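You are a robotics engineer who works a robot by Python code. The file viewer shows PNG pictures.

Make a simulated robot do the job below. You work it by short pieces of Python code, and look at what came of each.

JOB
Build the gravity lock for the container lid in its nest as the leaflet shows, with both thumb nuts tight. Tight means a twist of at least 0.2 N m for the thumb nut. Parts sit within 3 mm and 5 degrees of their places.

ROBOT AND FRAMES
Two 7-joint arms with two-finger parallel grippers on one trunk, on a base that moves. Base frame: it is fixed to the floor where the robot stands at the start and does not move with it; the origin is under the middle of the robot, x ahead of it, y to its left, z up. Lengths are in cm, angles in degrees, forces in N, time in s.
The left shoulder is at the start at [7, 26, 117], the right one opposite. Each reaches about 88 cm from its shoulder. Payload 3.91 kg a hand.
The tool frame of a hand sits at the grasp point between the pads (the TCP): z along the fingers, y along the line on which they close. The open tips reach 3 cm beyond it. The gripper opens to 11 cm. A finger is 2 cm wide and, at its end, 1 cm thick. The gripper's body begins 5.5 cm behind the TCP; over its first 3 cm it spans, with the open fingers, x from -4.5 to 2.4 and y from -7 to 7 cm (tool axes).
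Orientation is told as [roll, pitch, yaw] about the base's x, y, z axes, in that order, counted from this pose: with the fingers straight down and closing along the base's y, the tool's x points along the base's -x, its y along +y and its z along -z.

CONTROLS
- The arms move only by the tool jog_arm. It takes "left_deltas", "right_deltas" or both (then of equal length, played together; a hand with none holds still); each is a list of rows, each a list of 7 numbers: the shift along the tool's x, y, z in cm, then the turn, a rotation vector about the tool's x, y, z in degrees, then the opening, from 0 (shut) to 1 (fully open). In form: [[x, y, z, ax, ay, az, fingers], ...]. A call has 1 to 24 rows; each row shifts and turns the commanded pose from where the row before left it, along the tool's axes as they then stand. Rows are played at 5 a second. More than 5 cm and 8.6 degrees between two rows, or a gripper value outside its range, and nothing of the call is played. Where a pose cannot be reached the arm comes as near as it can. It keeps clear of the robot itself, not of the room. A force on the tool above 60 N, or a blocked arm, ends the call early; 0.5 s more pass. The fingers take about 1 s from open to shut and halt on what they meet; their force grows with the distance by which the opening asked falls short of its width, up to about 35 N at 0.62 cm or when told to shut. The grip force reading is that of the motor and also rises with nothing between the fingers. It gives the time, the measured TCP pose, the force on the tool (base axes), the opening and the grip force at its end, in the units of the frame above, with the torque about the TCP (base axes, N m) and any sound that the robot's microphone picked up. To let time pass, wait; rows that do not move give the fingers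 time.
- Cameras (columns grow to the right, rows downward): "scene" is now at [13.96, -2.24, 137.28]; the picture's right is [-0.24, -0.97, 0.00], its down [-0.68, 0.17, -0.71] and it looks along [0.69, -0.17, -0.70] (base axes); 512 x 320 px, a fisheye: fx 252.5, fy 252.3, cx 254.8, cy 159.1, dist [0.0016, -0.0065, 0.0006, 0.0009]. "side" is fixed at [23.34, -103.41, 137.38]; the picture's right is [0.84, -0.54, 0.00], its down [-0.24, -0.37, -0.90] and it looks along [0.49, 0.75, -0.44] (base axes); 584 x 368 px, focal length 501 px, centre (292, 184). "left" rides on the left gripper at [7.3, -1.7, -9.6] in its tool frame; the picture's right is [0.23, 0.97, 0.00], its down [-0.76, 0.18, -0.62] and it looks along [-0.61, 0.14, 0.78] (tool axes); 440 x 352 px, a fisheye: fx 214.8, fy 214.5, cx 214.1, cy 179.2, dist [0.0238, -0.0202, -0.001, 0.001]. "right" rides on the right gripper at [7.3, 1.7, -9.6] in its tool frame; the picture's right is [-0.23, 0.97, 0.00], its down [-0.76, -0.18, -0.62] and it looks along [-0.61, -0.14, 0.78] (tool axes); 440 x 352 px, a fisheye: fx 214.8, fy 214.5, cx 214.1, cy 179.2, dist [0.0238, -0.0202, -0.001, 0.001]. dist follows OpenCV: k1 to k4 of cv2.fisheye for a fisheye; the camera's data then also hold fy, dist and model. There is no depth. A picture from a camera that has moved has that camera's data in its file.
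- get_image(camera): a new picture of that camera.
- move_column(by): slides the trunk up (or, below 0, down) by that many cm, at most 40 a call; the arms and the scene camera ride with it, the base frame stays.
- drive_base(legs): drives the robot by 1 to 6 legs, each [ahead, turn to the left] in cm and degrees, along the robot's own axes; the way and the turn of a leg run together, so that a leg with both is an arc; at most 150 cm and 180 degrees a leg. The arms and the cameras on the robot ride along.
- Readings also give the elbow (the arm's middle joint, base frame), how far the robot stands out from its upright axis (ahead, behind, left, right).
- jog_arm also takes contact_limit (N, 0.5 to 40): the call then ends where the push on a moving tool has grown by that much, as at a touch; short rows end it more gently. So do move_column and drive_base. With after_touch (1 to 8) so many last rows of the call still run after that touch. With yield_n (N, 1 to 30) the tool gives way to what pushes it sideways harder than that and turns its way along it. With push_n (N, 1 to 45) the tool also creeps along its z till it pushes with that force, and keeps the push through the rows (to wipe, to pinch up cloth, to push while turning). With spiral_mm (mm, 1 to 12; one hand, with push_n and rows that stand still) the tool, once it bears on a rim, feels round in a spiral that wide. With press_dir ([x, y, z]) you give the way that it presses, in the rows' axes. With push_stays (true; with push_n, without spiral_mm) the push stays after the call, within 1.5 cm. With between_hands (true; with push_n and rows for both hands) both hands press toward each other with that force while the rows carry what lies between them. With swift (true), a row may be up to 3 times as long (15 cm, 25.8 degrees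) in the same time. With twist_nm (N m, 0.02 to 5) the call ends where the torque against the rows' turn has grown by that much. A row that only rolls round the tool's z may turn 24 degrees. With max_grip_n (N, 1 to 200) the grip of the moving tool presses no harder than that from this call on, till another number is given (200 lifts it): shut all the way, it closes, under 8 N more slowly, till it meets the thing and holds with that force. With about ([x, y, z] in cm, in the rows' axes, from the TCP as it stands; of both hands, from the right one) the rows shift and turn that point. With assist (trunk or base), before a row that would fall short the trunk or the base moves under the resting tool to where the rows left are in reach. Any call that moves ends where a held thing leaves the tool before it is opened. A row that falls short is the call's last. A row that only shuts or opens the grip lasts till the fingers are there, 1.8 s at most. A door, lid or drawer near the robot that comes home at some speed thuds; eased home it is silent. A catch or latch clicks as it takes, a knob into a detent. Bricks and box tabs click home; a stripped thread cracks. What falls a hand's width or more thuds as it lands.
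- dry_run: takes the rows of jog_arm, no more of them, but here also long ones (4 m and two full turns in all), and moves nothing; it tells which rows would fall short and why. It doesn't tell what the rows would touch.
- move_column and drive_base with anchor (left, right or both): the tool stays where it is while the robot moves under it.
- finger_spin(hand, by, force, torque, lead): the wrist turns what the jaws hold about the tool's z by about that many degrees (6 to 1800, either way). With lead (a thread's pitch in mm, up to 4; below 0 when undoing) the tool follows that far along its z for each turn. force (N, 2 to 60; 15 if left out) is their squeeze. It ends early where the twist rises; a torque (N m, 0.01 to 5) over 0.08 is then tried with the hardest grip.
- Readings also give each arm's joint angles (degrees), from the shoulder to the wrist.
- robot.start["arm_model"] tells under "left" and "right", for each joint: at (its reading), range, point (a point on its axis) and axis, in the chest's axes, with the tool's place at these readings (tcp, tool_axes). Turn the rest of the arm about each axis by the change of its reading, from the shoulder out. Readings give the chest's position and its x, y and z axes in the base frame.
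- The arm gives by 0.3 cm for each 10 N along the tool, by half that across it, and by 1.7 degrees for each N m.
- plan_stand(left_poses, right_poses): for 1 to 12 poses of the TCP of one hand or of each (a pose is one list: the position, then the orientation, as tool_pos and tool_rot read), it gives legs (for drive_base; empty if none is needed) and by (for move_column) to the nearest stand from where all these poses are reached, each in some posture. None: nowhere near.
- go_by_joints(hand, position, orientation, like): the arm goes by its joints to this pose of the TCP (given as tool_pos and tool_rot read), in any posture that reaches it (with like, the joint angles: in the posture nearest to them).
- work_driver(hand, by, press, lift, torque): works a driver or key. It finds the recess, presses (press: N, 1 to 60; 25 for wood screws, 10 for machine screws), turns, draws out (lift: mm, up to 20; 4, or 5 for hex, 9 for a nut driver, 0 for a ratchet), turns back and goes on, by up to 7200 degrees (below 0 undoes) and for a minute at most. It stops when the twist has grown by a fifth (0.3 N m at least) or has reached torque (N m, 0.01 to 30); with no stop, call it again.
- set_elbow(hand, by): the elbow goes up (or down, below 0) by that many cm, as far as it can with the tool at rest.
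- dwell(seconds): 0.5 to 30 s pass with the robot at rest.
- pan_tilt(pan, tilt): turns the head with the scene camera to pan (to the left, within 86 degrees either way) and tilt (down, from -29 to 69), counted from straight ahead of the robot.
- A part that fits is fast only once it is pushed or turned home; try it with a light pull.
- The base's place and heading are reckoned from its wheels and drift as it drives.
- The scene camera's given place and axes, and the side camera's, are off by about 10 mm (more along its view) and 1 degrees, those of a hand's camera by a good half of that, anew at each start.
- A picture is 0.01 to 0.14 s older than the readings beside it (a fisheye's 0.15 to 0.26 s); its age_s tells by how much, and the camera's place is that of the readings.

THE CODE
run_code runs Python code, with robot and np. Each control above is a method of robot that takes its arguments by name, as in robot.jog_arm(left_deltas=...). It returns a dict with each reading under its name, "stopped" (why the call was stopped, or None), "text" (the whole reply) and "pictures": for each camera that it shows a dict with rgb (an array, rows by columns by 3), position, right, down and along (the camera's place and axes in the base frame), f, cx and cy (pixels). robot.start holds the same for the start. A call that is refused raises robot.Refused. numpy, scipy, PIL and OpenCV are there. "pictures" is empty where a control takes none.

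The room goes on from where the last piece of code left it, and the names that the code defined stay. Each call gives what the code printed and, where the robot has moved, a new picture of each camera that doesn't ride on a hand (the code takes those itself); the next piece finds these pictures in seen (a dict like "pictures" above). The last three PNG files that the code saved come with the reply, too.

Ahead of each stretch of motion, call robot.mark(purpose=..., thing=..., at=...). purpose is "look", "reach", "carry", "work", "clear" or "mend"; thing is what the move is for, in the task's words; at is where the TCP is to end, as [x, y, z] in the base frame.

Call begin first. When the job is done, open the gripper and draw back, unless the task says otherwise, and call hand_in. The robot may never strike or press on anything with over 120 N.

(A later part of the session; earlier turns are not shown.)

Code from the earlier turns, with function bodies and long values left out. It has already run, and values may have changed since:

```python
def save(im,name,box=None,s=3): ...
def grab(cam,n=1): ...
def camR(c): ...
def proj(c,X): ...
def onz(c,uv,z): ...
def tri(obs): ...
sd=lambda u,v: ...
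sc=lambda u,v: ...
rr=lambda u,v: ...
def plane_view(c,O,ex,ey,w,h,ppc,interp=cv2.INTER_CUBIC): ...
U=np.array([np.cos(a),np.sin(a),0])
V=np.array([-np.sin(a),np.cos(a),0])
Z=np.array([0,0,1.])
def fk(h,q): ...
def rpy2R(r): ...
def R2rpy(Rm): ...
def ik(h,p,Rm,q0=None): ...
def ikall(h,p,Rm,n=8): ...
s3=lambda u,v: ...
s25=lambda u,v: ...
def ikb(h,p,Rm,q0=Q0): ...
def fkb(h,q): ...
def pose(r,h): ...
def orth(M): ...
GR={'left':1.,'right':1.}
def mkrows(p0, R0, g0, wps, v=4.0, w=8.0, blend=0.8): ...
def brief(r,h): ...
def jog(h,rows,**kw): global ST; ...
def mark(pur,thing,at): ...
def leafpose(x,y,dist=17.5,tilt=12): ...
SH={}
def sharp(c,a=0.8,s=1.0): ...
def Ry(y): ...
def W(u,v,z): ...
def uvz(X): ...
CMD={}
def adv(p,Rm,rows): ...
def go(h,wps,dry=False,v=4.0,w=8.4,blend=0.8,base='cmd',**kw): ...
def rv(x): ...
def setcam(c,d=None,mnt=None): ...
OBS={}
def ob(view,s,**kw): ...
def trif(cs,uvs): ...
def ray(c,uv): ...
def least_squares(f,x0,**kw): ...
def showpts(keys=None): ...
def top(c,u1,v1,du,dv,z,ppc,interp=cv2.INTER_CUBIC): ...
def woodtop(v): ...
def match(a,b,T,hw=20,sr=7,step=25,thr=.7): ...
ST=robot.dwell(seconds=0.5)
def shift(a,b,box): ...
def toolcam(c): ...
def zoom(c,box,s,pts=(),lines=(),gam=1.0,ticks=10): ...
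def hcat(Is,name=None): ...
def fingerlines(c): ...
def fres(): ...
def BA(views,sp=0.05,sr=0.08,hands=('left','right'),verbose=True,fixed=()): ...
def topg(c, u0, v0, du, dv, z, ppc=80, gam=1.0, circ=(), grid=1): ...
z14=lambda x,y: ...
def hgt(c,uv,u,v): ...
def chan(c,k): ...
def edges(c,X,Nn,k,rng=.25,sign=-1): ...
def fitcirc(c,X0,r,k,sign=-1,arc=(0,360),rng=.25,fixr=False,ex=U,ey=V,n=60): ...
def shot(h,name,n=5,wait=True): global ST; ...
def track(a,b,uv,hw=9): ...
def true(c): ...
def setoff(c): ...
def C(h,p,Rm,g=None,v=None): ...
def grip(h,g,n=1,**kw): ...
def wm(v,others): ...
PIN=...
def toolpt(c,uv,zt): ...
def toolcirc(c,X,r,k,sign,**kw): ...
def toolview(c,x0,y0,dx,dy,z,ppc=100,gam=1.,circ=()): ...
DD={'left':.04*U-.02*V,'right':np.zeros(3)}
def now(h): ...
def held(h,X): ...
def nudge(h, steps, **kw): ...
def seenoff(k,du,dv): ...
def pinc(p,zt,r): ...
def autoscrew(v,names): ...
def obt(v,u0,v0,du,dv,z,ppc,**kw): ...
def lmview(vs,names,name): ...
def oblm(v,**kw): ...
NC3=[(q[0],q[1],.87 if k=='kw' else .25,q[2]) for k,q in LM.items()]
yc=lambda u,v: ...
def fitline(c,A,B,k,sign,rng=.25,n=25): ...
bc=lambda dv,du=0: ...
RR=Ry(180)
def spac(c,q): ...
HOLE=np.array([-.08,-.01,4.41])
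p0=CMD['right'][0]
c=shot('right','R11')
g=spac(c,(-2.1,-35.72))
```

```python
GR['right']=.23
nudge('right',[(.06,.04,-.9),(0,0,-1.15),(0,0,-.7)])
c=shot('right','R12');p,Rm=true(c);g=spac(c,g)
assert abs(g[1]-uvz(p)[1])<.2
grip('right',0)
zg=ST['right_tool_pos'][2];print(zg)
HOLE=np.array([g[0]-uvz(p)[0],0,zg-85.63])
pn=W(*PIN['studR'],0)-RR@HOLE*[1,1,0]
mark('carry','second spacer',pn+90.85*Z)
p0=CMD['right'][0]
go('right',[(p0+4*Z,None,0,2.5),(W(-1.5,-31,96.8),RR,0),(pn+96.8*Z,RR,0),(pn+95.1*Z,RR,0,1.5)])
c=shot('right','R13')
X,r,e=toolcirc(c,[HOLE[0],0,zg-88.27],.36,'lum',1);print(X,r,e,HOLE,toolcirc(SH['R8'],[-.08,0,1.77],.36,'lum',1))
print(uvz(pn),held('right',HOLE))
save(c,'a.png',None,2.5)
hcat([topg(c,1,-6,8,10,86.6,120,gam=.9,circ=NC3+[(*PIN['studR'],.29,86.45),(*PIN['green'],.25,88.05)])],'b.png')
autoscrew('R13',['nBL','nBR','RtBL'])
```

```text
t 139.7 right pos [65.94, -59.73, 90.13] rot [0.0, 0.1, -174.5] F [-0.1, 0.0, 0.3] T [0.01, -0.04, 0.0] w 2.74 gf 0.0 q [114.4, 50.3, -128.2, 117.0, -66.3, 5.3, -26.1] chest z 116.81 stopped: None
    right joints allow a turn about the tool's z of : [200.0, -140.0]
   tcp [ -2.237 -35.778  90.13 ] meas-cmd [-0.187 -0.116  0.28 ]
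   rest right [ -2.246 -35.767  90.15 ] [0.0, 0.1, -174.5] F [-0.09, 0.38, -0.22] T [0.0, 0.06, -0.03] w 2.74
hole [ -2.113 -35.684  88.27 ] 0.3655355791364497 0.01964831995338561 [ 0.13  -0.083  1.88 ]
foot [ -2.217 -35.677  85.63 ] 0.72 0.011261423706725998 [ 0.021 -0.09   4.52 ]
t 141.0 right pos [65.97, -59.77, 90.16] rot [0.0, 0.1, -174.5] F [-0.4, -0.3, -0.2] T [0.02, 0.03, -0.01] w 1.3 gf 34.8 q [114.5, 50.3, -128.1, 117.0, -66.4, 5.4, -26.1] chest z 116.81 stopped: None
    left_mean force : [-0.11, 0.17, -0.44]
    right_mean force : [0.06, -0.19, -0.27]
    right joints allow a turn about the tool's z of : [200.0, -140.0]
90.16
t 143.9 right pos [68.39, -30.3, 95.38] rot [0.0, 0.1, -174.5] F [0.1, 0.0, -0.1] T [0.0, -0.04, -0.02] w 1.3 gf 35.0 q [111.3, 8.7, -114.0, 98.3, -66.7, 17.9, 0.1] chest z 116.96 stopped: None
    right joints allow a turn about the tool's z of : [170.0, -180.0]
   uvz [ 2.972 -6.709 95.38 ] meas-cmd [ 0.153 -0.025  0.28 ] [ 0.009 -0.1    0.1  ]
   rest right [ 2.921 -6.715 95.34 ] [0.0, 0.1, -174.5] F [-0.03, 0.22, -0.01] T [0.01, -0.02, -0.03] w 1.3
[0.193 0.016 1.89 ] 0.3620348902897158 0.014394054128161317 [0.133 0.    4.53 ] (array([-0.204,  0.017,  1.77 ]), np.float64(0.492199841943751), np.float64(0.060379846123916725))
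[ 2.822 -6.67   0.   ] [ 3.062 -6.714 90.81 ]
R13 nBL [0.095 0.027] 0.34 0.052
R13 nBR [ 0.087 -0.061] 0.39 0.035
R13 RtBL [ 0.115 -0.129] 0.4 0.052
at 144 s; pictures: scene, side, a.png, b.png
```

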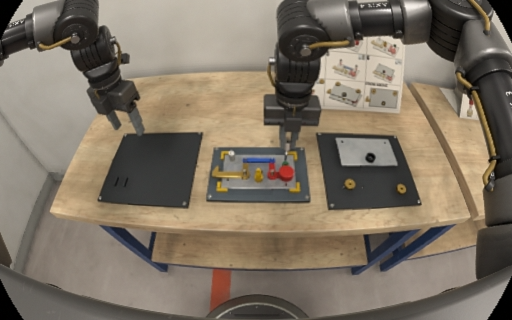

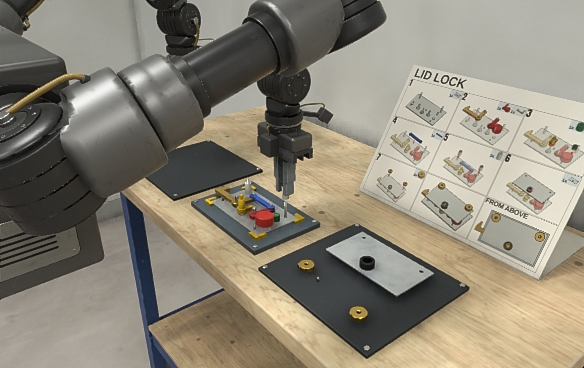

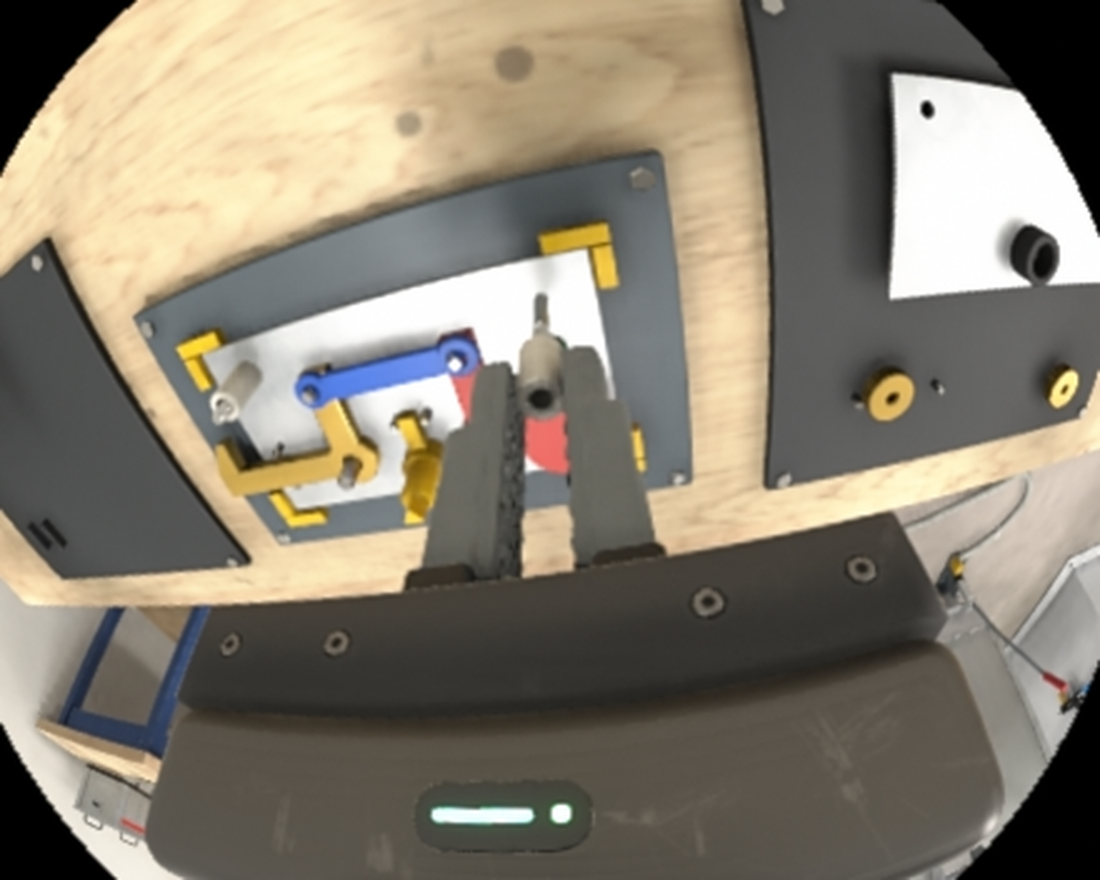

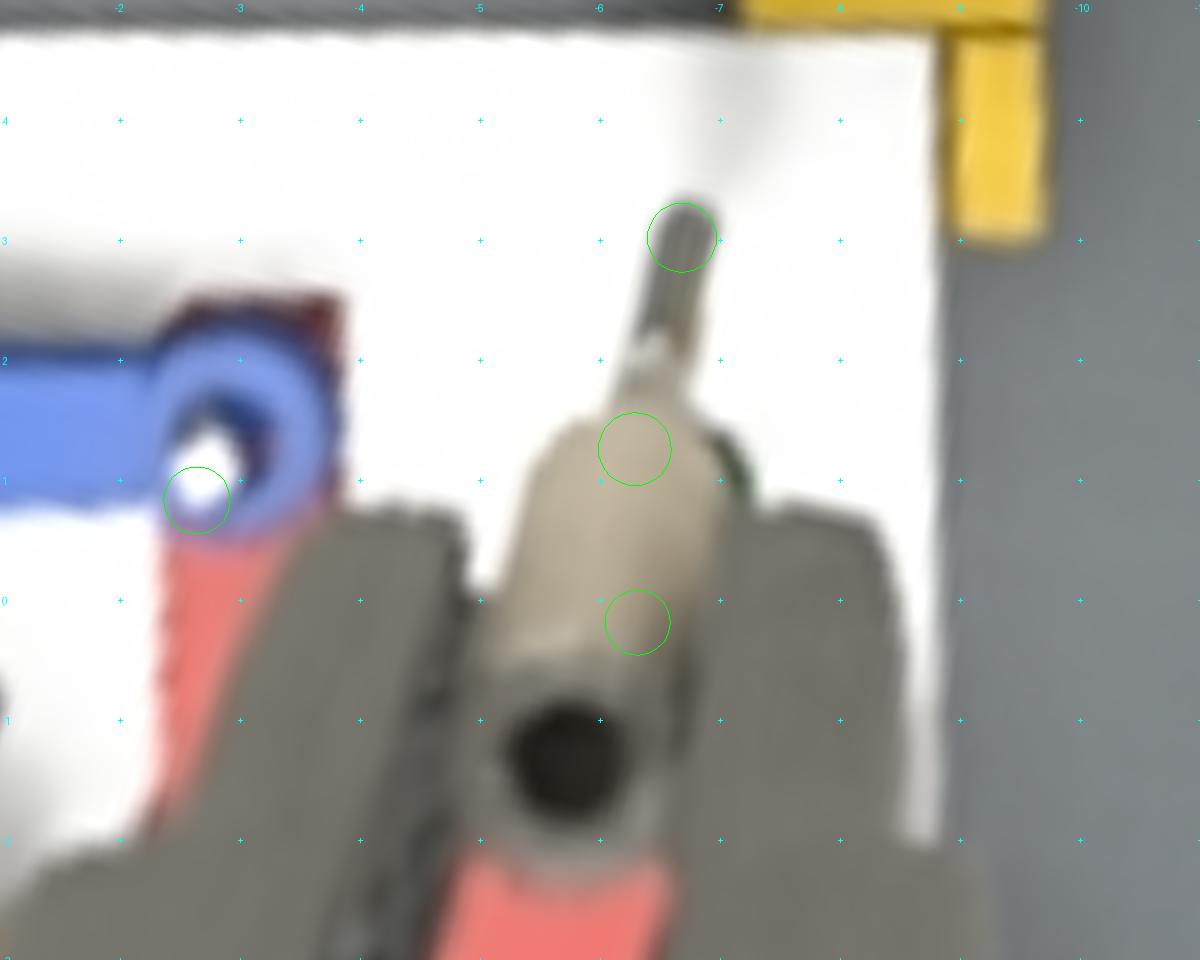

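```python
seenoff('R13',.09,-.03);HOLE[0]=.18
nudge('right',[(-.08,.03,-.35),(0,0,-.3)],contact_limit=4);print(held('right',HOLE))
e=np.array(PIN['studR'])-held('right',HOLE)[:2];print(e)
e=np.clip(e*.6,-.08,.08)
nudge('right',[(e[0],e[1],-.15)]+[(0,0,-.2)]*3+[(0,0,-.4)]*6+[(0,0,-.15)]*4,contact_limit=7)
c=shot('right','R14');print(held('right',HOLE))
hcat([topg(c,1,-6,8,10,86.6,100,gam=.9,circ=NC3+[(*PIN['studR'],.7,86.45)])],'b.png')
```

```text
t 145.2 right pos [68.13, -30.11, 94.62] rot [0.0, 0.1, -174.5] F [-0.8, 1.1, 0.6] T [-0.02, 0.02, -0.01] w 1.3 gf 34.6 q [110.6, 8.5, -114.1, 98.4, -66.4, 17.1, 0.4] chest z 116.96 stopped: None
    right joints allow a turn about the tool's z of : [170.0, -180.0]
   tcp [ 2.641 -6.466 94.62 ] meas-cmd [-0.024  0.143  0.17 ]
[ 2.829 -6.465 90.09 ]
[ 0.126 -0.205]
t 148.3 right pos [68.19, -30.31, 91.0] rot [0.0, 0.1, -174.5] F [0.5, 1.0, 0.2] T [0.03, -0.03, -0.02] w 1.3 gf 35.5 q [106.6, 8.3, -115.7, 97.7, -64.9, 13.2, -0.1] chest z 116.96 stopped: None
    right joints allow a turn about the tool's z of : [170.0, -180.0]
   tcp [ 2.682 -6.671 91.   ] meas-cmd [-0.047  0.015  0.3  ]
   rest right [ 2.772 -6.701 91.   ] [0.0, 0.1, -174.5] F [0.18, -0.12, 0.86] T [0.0, 0.01, 0.02] w 1.3
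[ 2.87 -6.67 86.47]
at 149 s; pictures: scene, side, b.png
```

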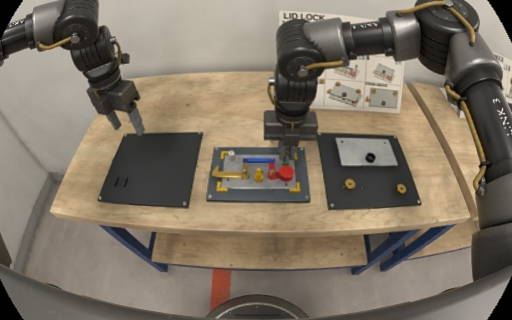

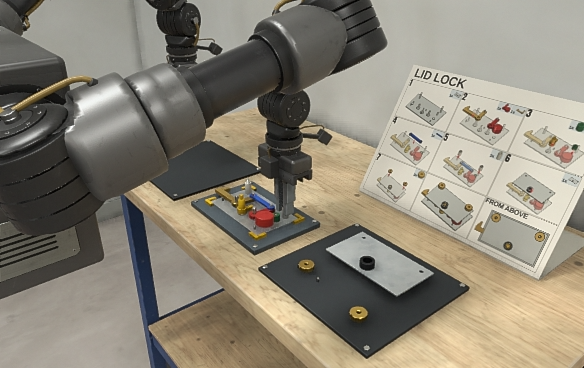

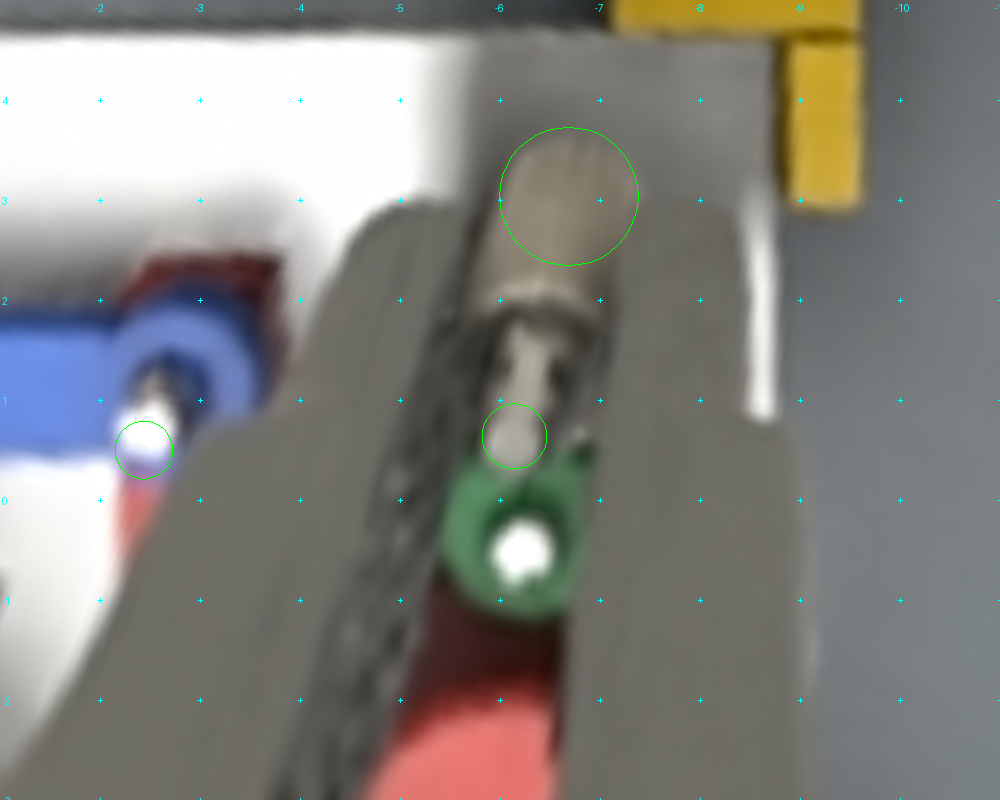

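```python
nudge('right',[(0,0,-.1)],contact_limit=5)
if 'right' not in CMD: CMD['right']=pose(ST,'right')
p0=CMD['right'][0]
mark('clear','second spacer',p0+5*Z)
grip('right',0.2)
go('right',[(p0+3.4*Z,None,0.2,2.2),(p0+5.3*Z-2*V,RR,0.3)])
c=shot('right','R15')
hcat([topg(c,0,0,11,20,89.0,75,gam=.9,circ=NC3)],'a.png')
for k in ('R1','R4','R5','R7','R11','R13','R14','R15'):
    c=SH[k];out=[k]
    for nm,q in (('cL',(8.95,-22.4)),('cR',(8.9,-35.63))):
        uv=proj(c,W(*q,87.25))[0]
        if 8<uv[0]<432 and 8<uv[1]<340 and np.hypot(uv[0]-220,uv[1]-176)<228:
            X,r,e=fitcirc(c,W(*q,87.25),.34,'lum',1,rng=.3);out.append((nm,uvz(X)[:2],round(r,2),round(e,3)))
            if e<.04: OBS[nm][k]=proj(c,X)[0]
    print(out)
bs=lambda zt:[(2.9,-29.1,1.3,87.25),(2.9,-29.1,1.3,zt),(2.9,-29.1,.82,zt)]
hcat([topg(SH[k],2.9,-29.1,5,5,87.25,76,gam=.6,circ=bs(88.6)) for k in ('R5','R12','R15','D')],'b.png')
hcat([topg(SH['R4'],5,-29,14,22,87.25,65,gam=.9)],'c.png')
```

```text
t 149.2 right pos [68.19, -30.31, 91.0] rot [0.0, 0.1, -174.5] F [-0.5, -1.2, 2.9] T [-0.01, 0.02, 0.0] w 1.3 gf 35.3 q [106.6, 8.3, -115.7, 97.6, -64.9, 13.2, -0.1] chest z 116.96 stopped: None
    right joints allow a turn about the tool's z of : [170.0, -180.0]
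   tcp [ 2.682 -6.671 91.   ] meas-cmd [-0.047  0.015  0.4  ]
t 150.0 right pos [68.27, -30.34, 90.77] rot [0.0, 0.1, -174.6] F [0.3, -0.2, 0.8] T [-0.01, 0.02, -0.02] w 2.2 gf 0.1 q [106.5, 8.2, -115.7, 97.6, -64.8, 13.1, -0.1] chest z 116.96 stopped: None
    left_mean force : [-0.29, 0.05, 0.07]
    right_mean force : [-0.15, -0.41, 1.06]
    right joints allow a turn about the tool's z of : [170.0, -180.0]
t 151.2 right pos [68.41, -32.39, 96.28] rot [-0.1, 0.2, -174.6] F [0.0, -0.9, 0.1] T [-0.03, -0.03, 0.02] w 3.27 gf 0.0 q [112.1, 12.2, -113.2, 100.6, -67.9, 17.8, -1.1] chest z 116.96 stopped: None
    right joints allow a turn about the tool's z of : [170.0, -180.0]
   uvz [ 2.795 -8.792 96.28 ] meas-cmd [-0.016 -0.074  0.38 ] [ 0.118 -0.19   0.   ]
   rest right [ 2.809 -8.753 96.26 ] [-0.1, 0.1, -174.6] F [-0.01, 0.35, 0.03] T [0.0, 0.02, -0.02] w 3.27
['R1', ('cL', array([  8.947, -22.416]), np.float64(0.35), np.float64(0.008)), ('cR', array([  8.985, -35.582]), np.float64(0.34), np.float64(0.014))]
['R4', ('cL', array([  8.952, -22.412]), np.float64(0.37), np.float64(0.014))]
['R5', ('cL', array([  8.937, -22.51 ]), np.float64(0.37), np.float64(0.012))]
['R7', ('cL', array([  8.959, -22.425]), np.float64(0.37), np.float64(0.012))]
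['R11', ('cL', array([  8.898, -22.569]), np.float64(0.37), np.float64(0.016))]
['R13', ('cL', array([  8.908, -22.493]), np.float64(0.38), np.float64(0.009))]
['R14', ('cL', array([  8.909, -22.409]), np.float64(0.38), np.float64(0.01))]
['R15', ('cL', array([  8.82 , -22.346]), np.float64(0.38), np.float64(0.013))]
at 152 s; pictures: scene, side, a.png, b.png, c.png
```

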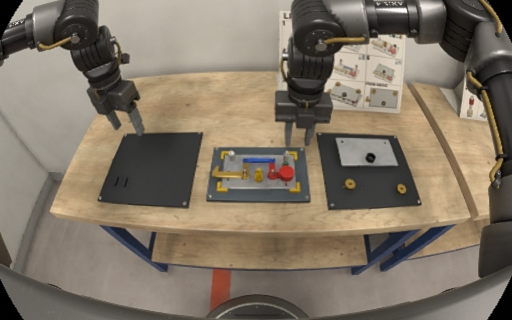

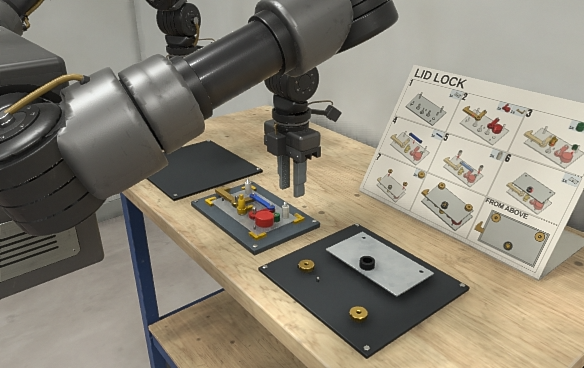

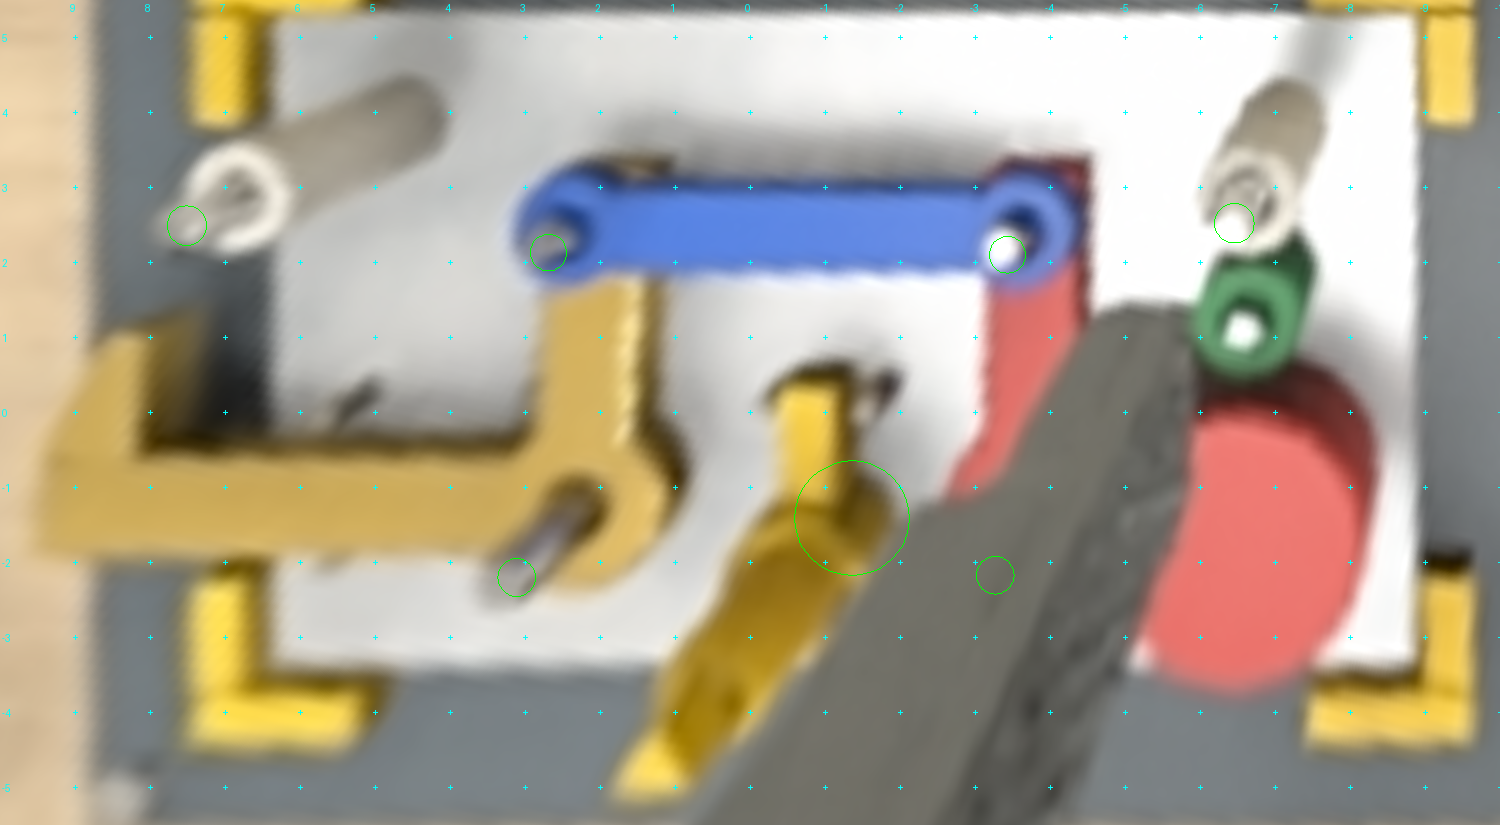

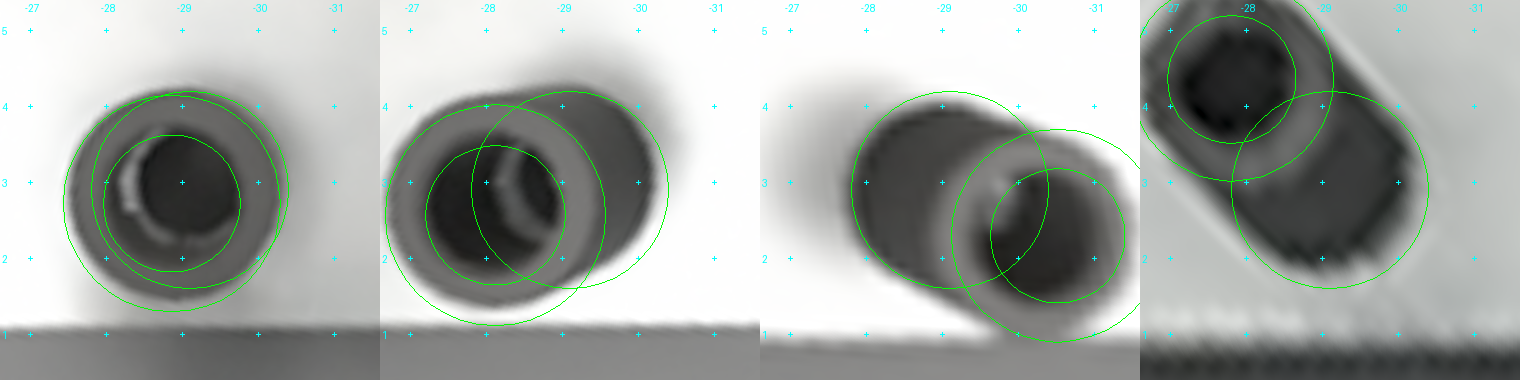

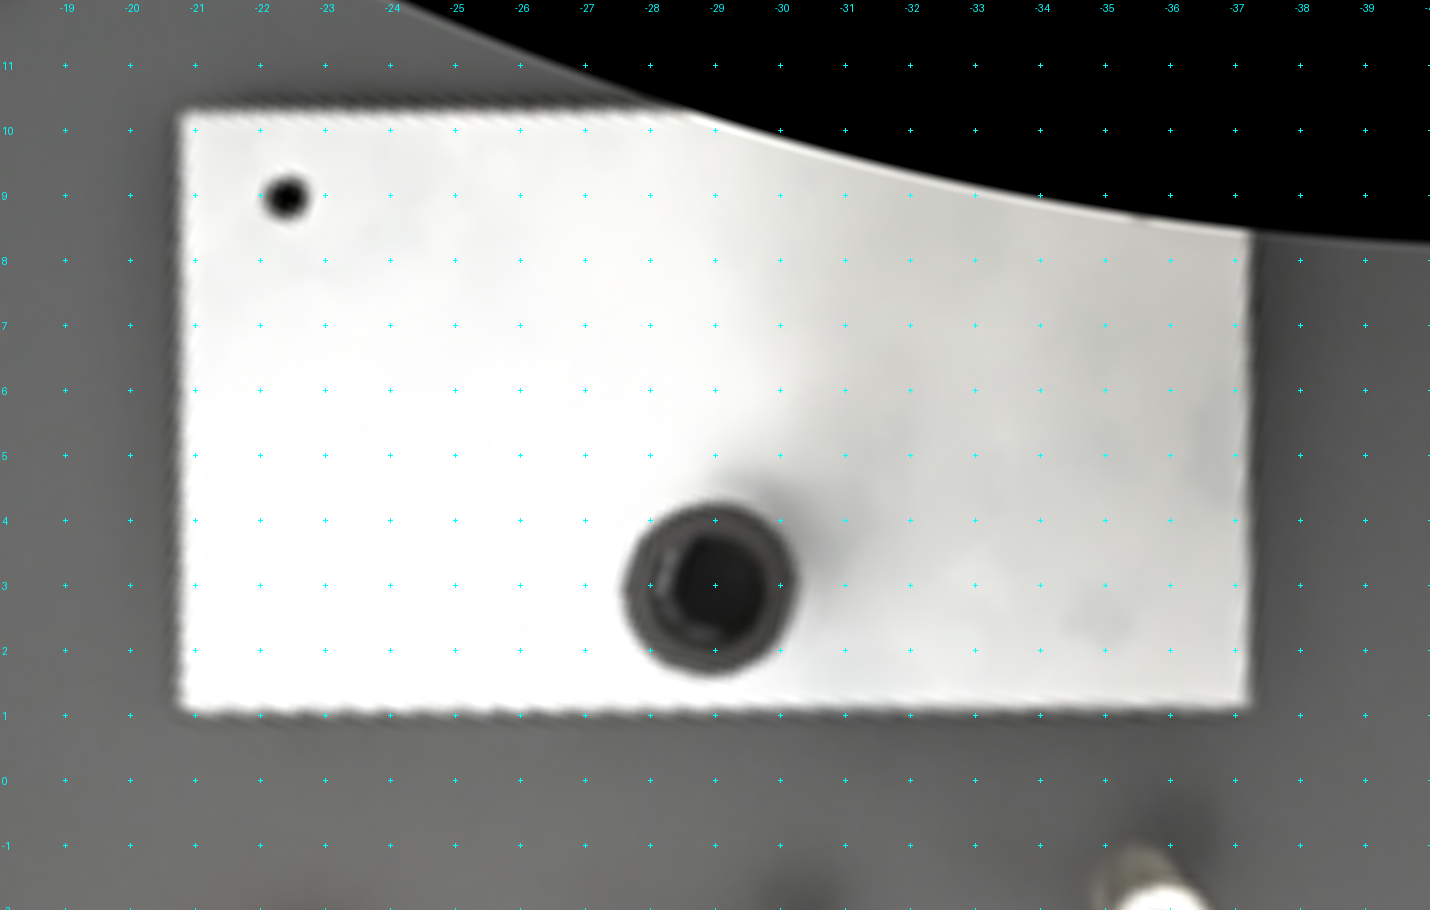

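```python
RC=Ry(90.15)
mark('reach','cover plate',W(5.7,-29,89.8))
wps=[(W(5.7,-27,96),Ry(105),1),(W(5.7,-29,91.8),RC,1,2)]
go('right',wps)
c=shot('right','R16');DD['right']=np.zeros(3)
def cover(c,q0,z,ang=0):
    p,Rm=true(c);out={}
    for nm,dv in (('cL',6.6),('cR',-6.6)):
        X,r,e=fitcirc(c,W(q0[0]+3.25,q0[1]+dv,z),.36,'lum',1,rng=.3);print(nm,uvz(X),round(r,2),round(e,3),Rm.T@(X-p));out[nm]=Rm.T@(X-p)
    print('back',fitline(c,W(q0[0]+4.6,q0[1]-2.5,z),W(q0[0]+4.6,q0[1]-7.8,z),'lum',-1,rng=.4),'front',fitline(c,W(q0[0]-4.6,q0[1]-2.5,z),W(q0[0]-4.6,q0[1]-7.8,z),'lum',1,rng=.4))
    return out
cover(c,(5.7,-29),87.25)
save(c,'a.png',None,2.5)
hcat([topg(c,5.7,-29,13,20,87.25,70,gam=.9)],'b.png')
```

```text
t 154.9 right pos [72.85, -52.32, 92.21] rot [0.1, 0.0, 95.5] F [0.2, 0.1, 0.3] T [-0.02, 0.04, 0.02] w 10.98 gf 0.1 q [107.7, 37.3, -116.7, 100.3, -72.2, 10.9, 62.7] chest z 116.91 stopped: None
    right joints allow a turn about the tool's z of : [110.0, -240.0]
   uvz [  5.34  -29.051  92.21 ] meas-cmd [-0.354 -0.085  0.41 ] [-0.01  0.1  -0.05]
   rest right [  5.35  -29.052  92.24 ] [0.1, 0.0, 95.6] F [-0.14, 0.25, 0.28] T [0.02, -0.01, 0.01] w 10.98
cL [  8.846 -22.394  87.25 ] 0.37 0.019 [-6.646 -3.528  4.984]
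cR [  8.83  -35.645  87.25 ] 0.36 0.009 [ 6.604 -3.466  4.984]
back (array([ 10.135, -31.5  ]), array([ 10.117, -36.8  ]), np.float64(-90.2)) front (array([  0.934, -31.5  ]), array([  0.916, -36.8  ]), np.float64(-90.19))
at 155 s; pictures: scene, side, a.png, b.png
```

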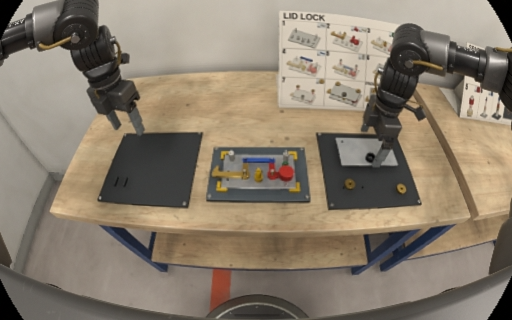

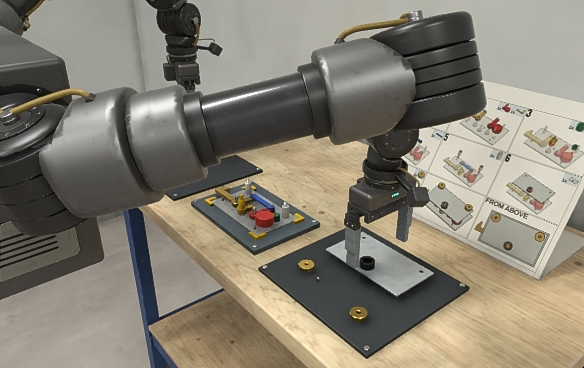

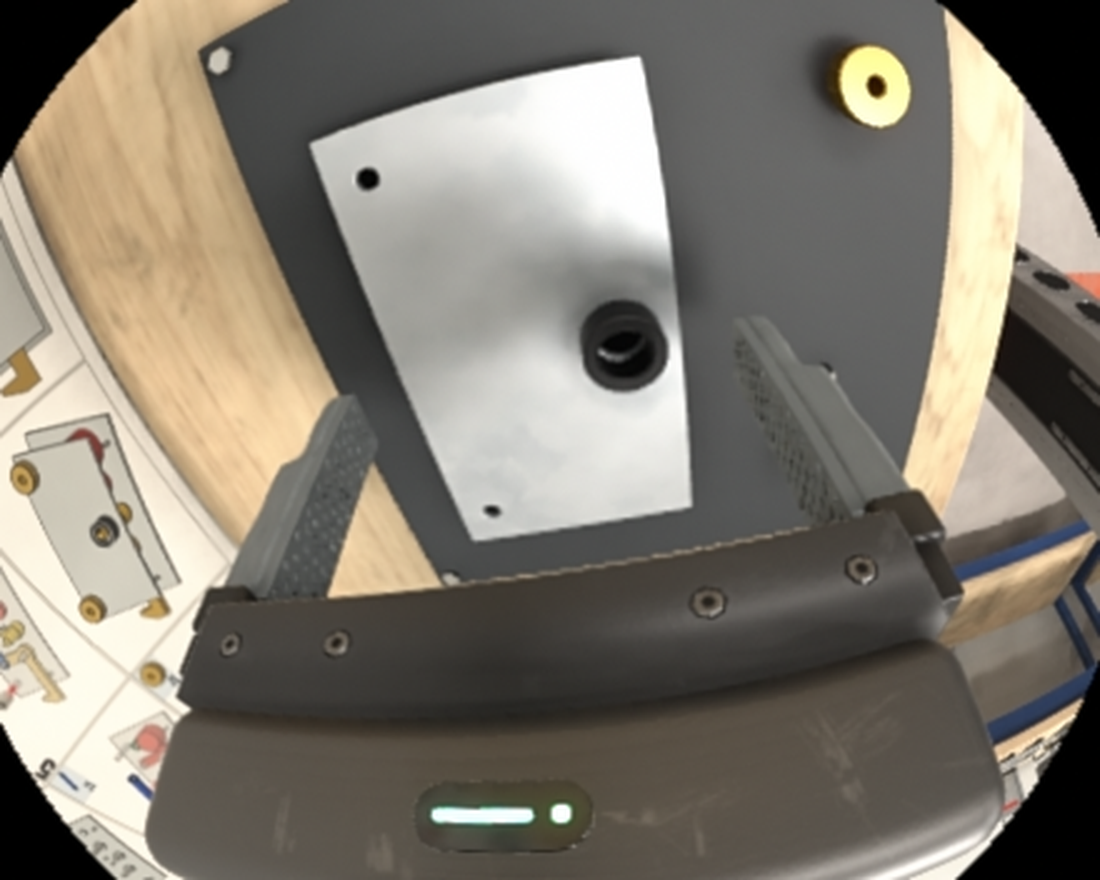

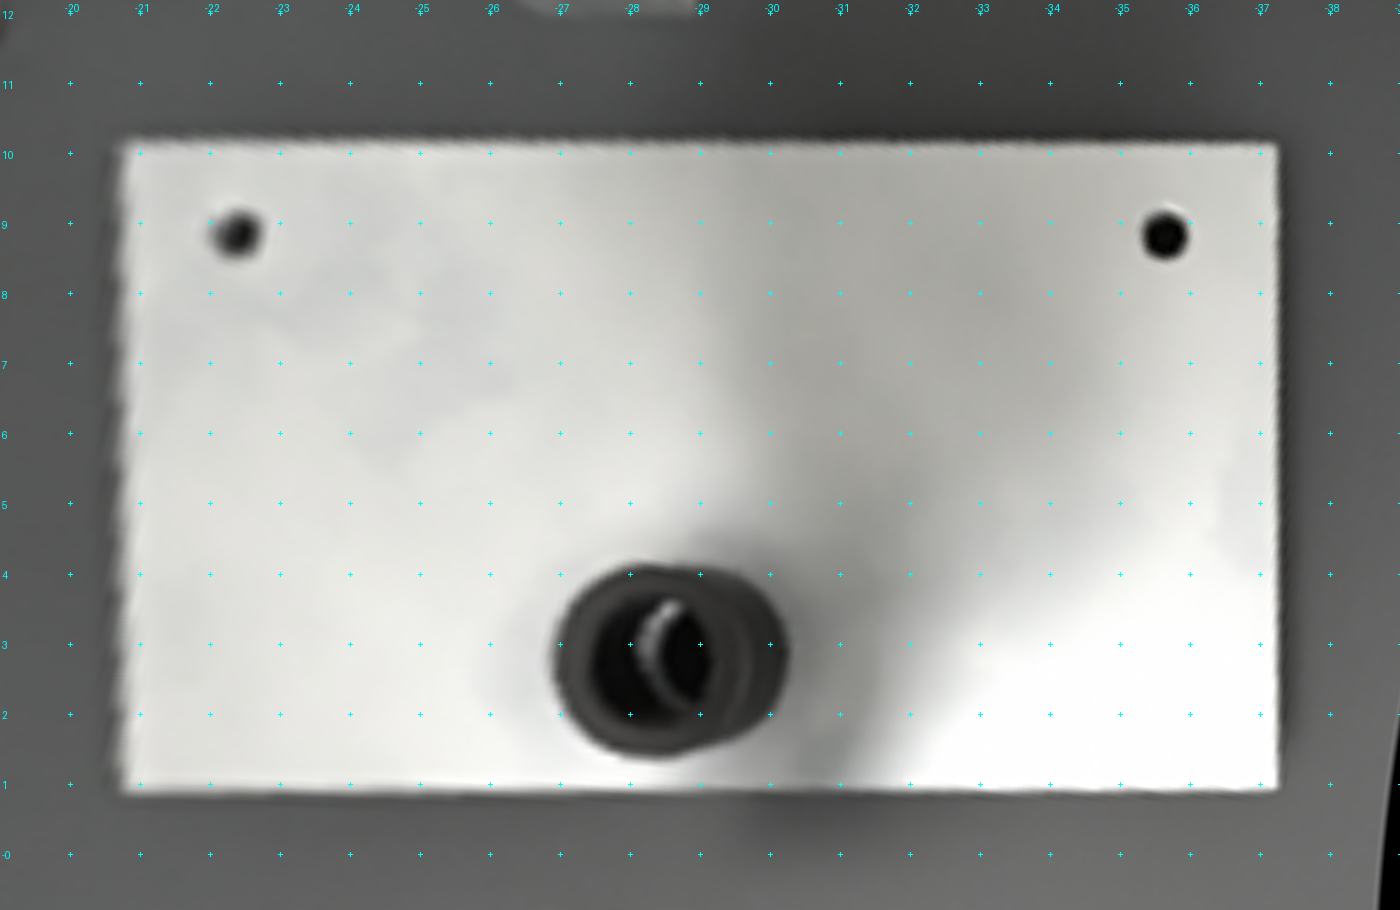

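```python
GR['right']=.95
nudge('right',[(.15,.03,-.9,-.3),(0,0,-1.0),(0,0,-.6)])
c=shot('right','R17');cover(c,(5.55,-29),87.25)
grip('right',0)
c=shot('right','R18');CH_=cover(c,(5.55,-29),87.25)
hcat([topg(c,5.7,-29,13,20,87.25,60,gam=.9)],'b.png')
```

```text
t 156.3 right pos [73.18, -52.18, 89.52] rot [0.0, 0.1, 95.0] F [0.7, 0.3, 0.4] T [0.01, -0.01, 0.03] w 10.49 gf 0.0 q [105.5, 36.6, -118.6, 99.3, -69.2, 9.1, 62.9] chest z 116.85 stopped: None
    right joints allow a turn about the tool's z of : [110.0, -240.0]
   tcp [  5.681 -28.943  89.52 ] meas-cmd [-0.17   0.011  0.22 ]
   rest right [  5.709 -28.966  89.52 ] [0.0, 0.1, 95.0] F [-0.03, -0.1, 0.01] T [0.03, 0.01, -0.02] w 10.49
cL [  8.989 -22.487  87.25 ] 0.36 0.025 [-6.505 -3.234  2.259]
cR [  8.94  -35.611  87.25 ] 0.37 0.005 [ 6.618 -3.277  2.282]
back (array([ 10.241, -31.5  ]), array([ 10.229, -36.8  ]), np.float64(-90.13)) front (array([  1.118, -31.5  ]), array([  1.098, -36.8  ]), np.float64(-90.22))
t 157.7 right pos [73.23, -52.21, 89.51] rot [0.0, 0.1, 95.0] F [-0.1, 0.6, 0.4] T [0.04, -0.06, 0.03] w 9.15 gf 35.0 q [105.5, 36.6, -118.6, 99.1, -69.2, 9.2, 62.8] chest z 116.86 stopped: None
    left_mean force : [0.16, -0.11, -0.05]
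    right_mean force : [-0.48, 0.08, 0.51]
    right joints allow a turn about the tool's z of : [110.0, -240.0]
   rest right [  5.717 -28.987  89.5  ] [0.0, 0.1, 95.2] F [-0.45, -0.1, 0.49] T [-0.13, -0.09, -0.06] w 9.15
cL [  8.985 -22.493  87.25 ] 0.37 0.012 [-6.509 -3.245  2.239]
cR [  8.966 -35.634  87.25 ] 0.37 0.006 [ 6.631 -3.271  2.262]
back (array([ 10.266, -31.5  ]), array([ 10.256, -36.8  ]), np.float64(-90.11)) front (array([  1.133, -31.5  ]), array([  1.119, -36.8  ]), np.float64(-90.14))
at 158 s; pictures: scene, side, b.png
```

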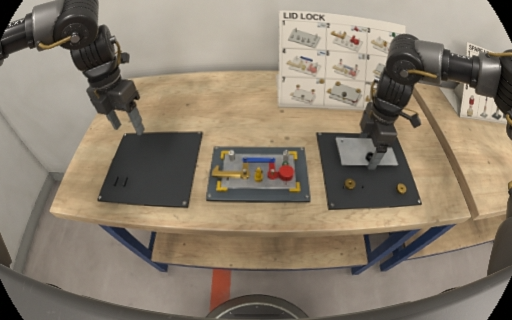

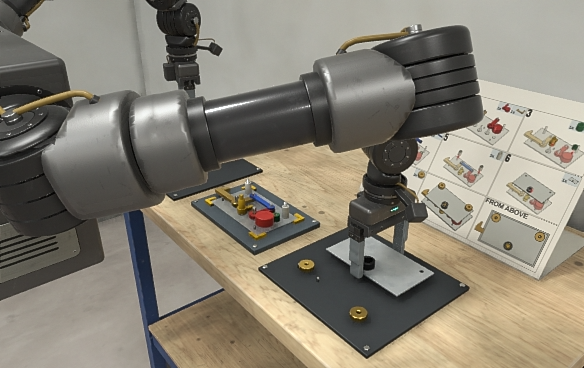

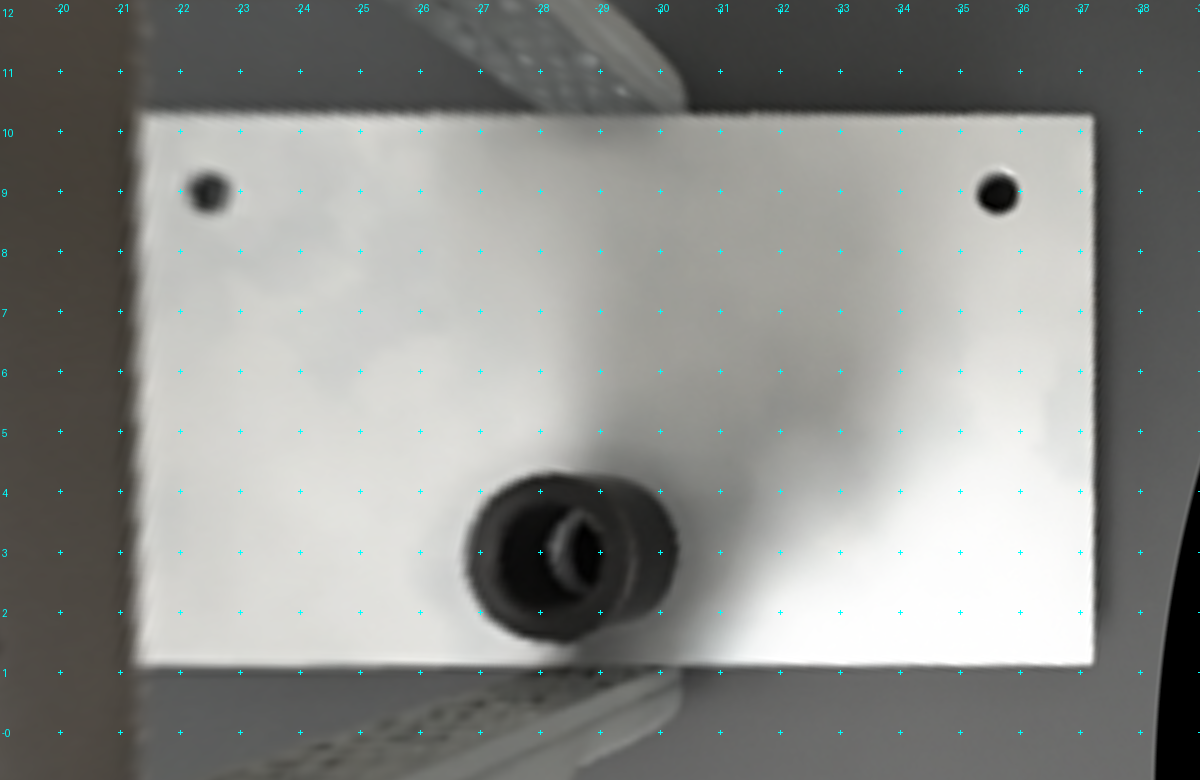

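```python
hR=np.array([6.62,-3.31,2.35]);hL=np.array([-6.62,-3.28,2.35])
RC=Ry(90.0);pn=W(-.355,-.05,0)
mark('carry','cover plate',pn+91.65*Z)
p0=CMD['right'][0]
go('right',[(p0+3.5*Z,None,0,2.2),(W(4.5,-24,95.8),RC,0,3.2),(pn+95.8*Z+.12*U,RC,0,3.2),(pn+93.5*Z+.12*U,RC,0,1.4)])
c=shot('right','R19')
def coverin(c):
    for nm,h in (('R',hR),('L',hL)):
        print(nm,'held',held('right',h))
coverin(c)
save(c,'a.png',None,3)
hcat(autoscrew('R19',['nBR','nFR']),'c.png')
def holeview(c):
    p,Rm=true(c);Is=[]
    for h,st in ((hL,'studL'),(hR,'studR')):
        q=uvz(p+Rm@h);Is.append(topg(c,q[0],q[1],4,4,q[2],170,circ=[(q[0],q[1],.37),(*PIN[st],.25,89.9)]))
    return Is
hcat(holeview(c),'b.png')
```

```text
t 161.5 right pos [64.68, -23.84, 93.64] rot [0.0, 0.1, 95.1] F [-0.1, 0.1, -4.1] T [0.03, 0.01, 0.01] w 9.15 gf 34.5 q [107.5, 0.3, -109.2, 96.1, -69.3, 15.4, 97.3] chest z 116.77 stopped: None
    right joints allow a turn about the tool's z of : [80.0, -280.0]
   uvz [-0.114  0.071 93.64 ] meas-cmd [0.109 0.132 0.14 ] [-0.1   -0.009 -0.3  ]
   rest right [-0.104  0.07  93.67 ] [0.0, 0.1, 95.1] F [0.22, -0.2, -3.45] T [0.04, 0.02, -0.01] w 9.15
R held [ 3.171 -6.571 91.332]
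L held [ 3.211  6.669 91.308]
R19 nBR [-0.053  0.086] 0.38 0.038
R19 nFR [ 0.026 -0.009] 0.41 0.074
at 162 s; pictures: scene, side, a.png, c.png, b.png
```

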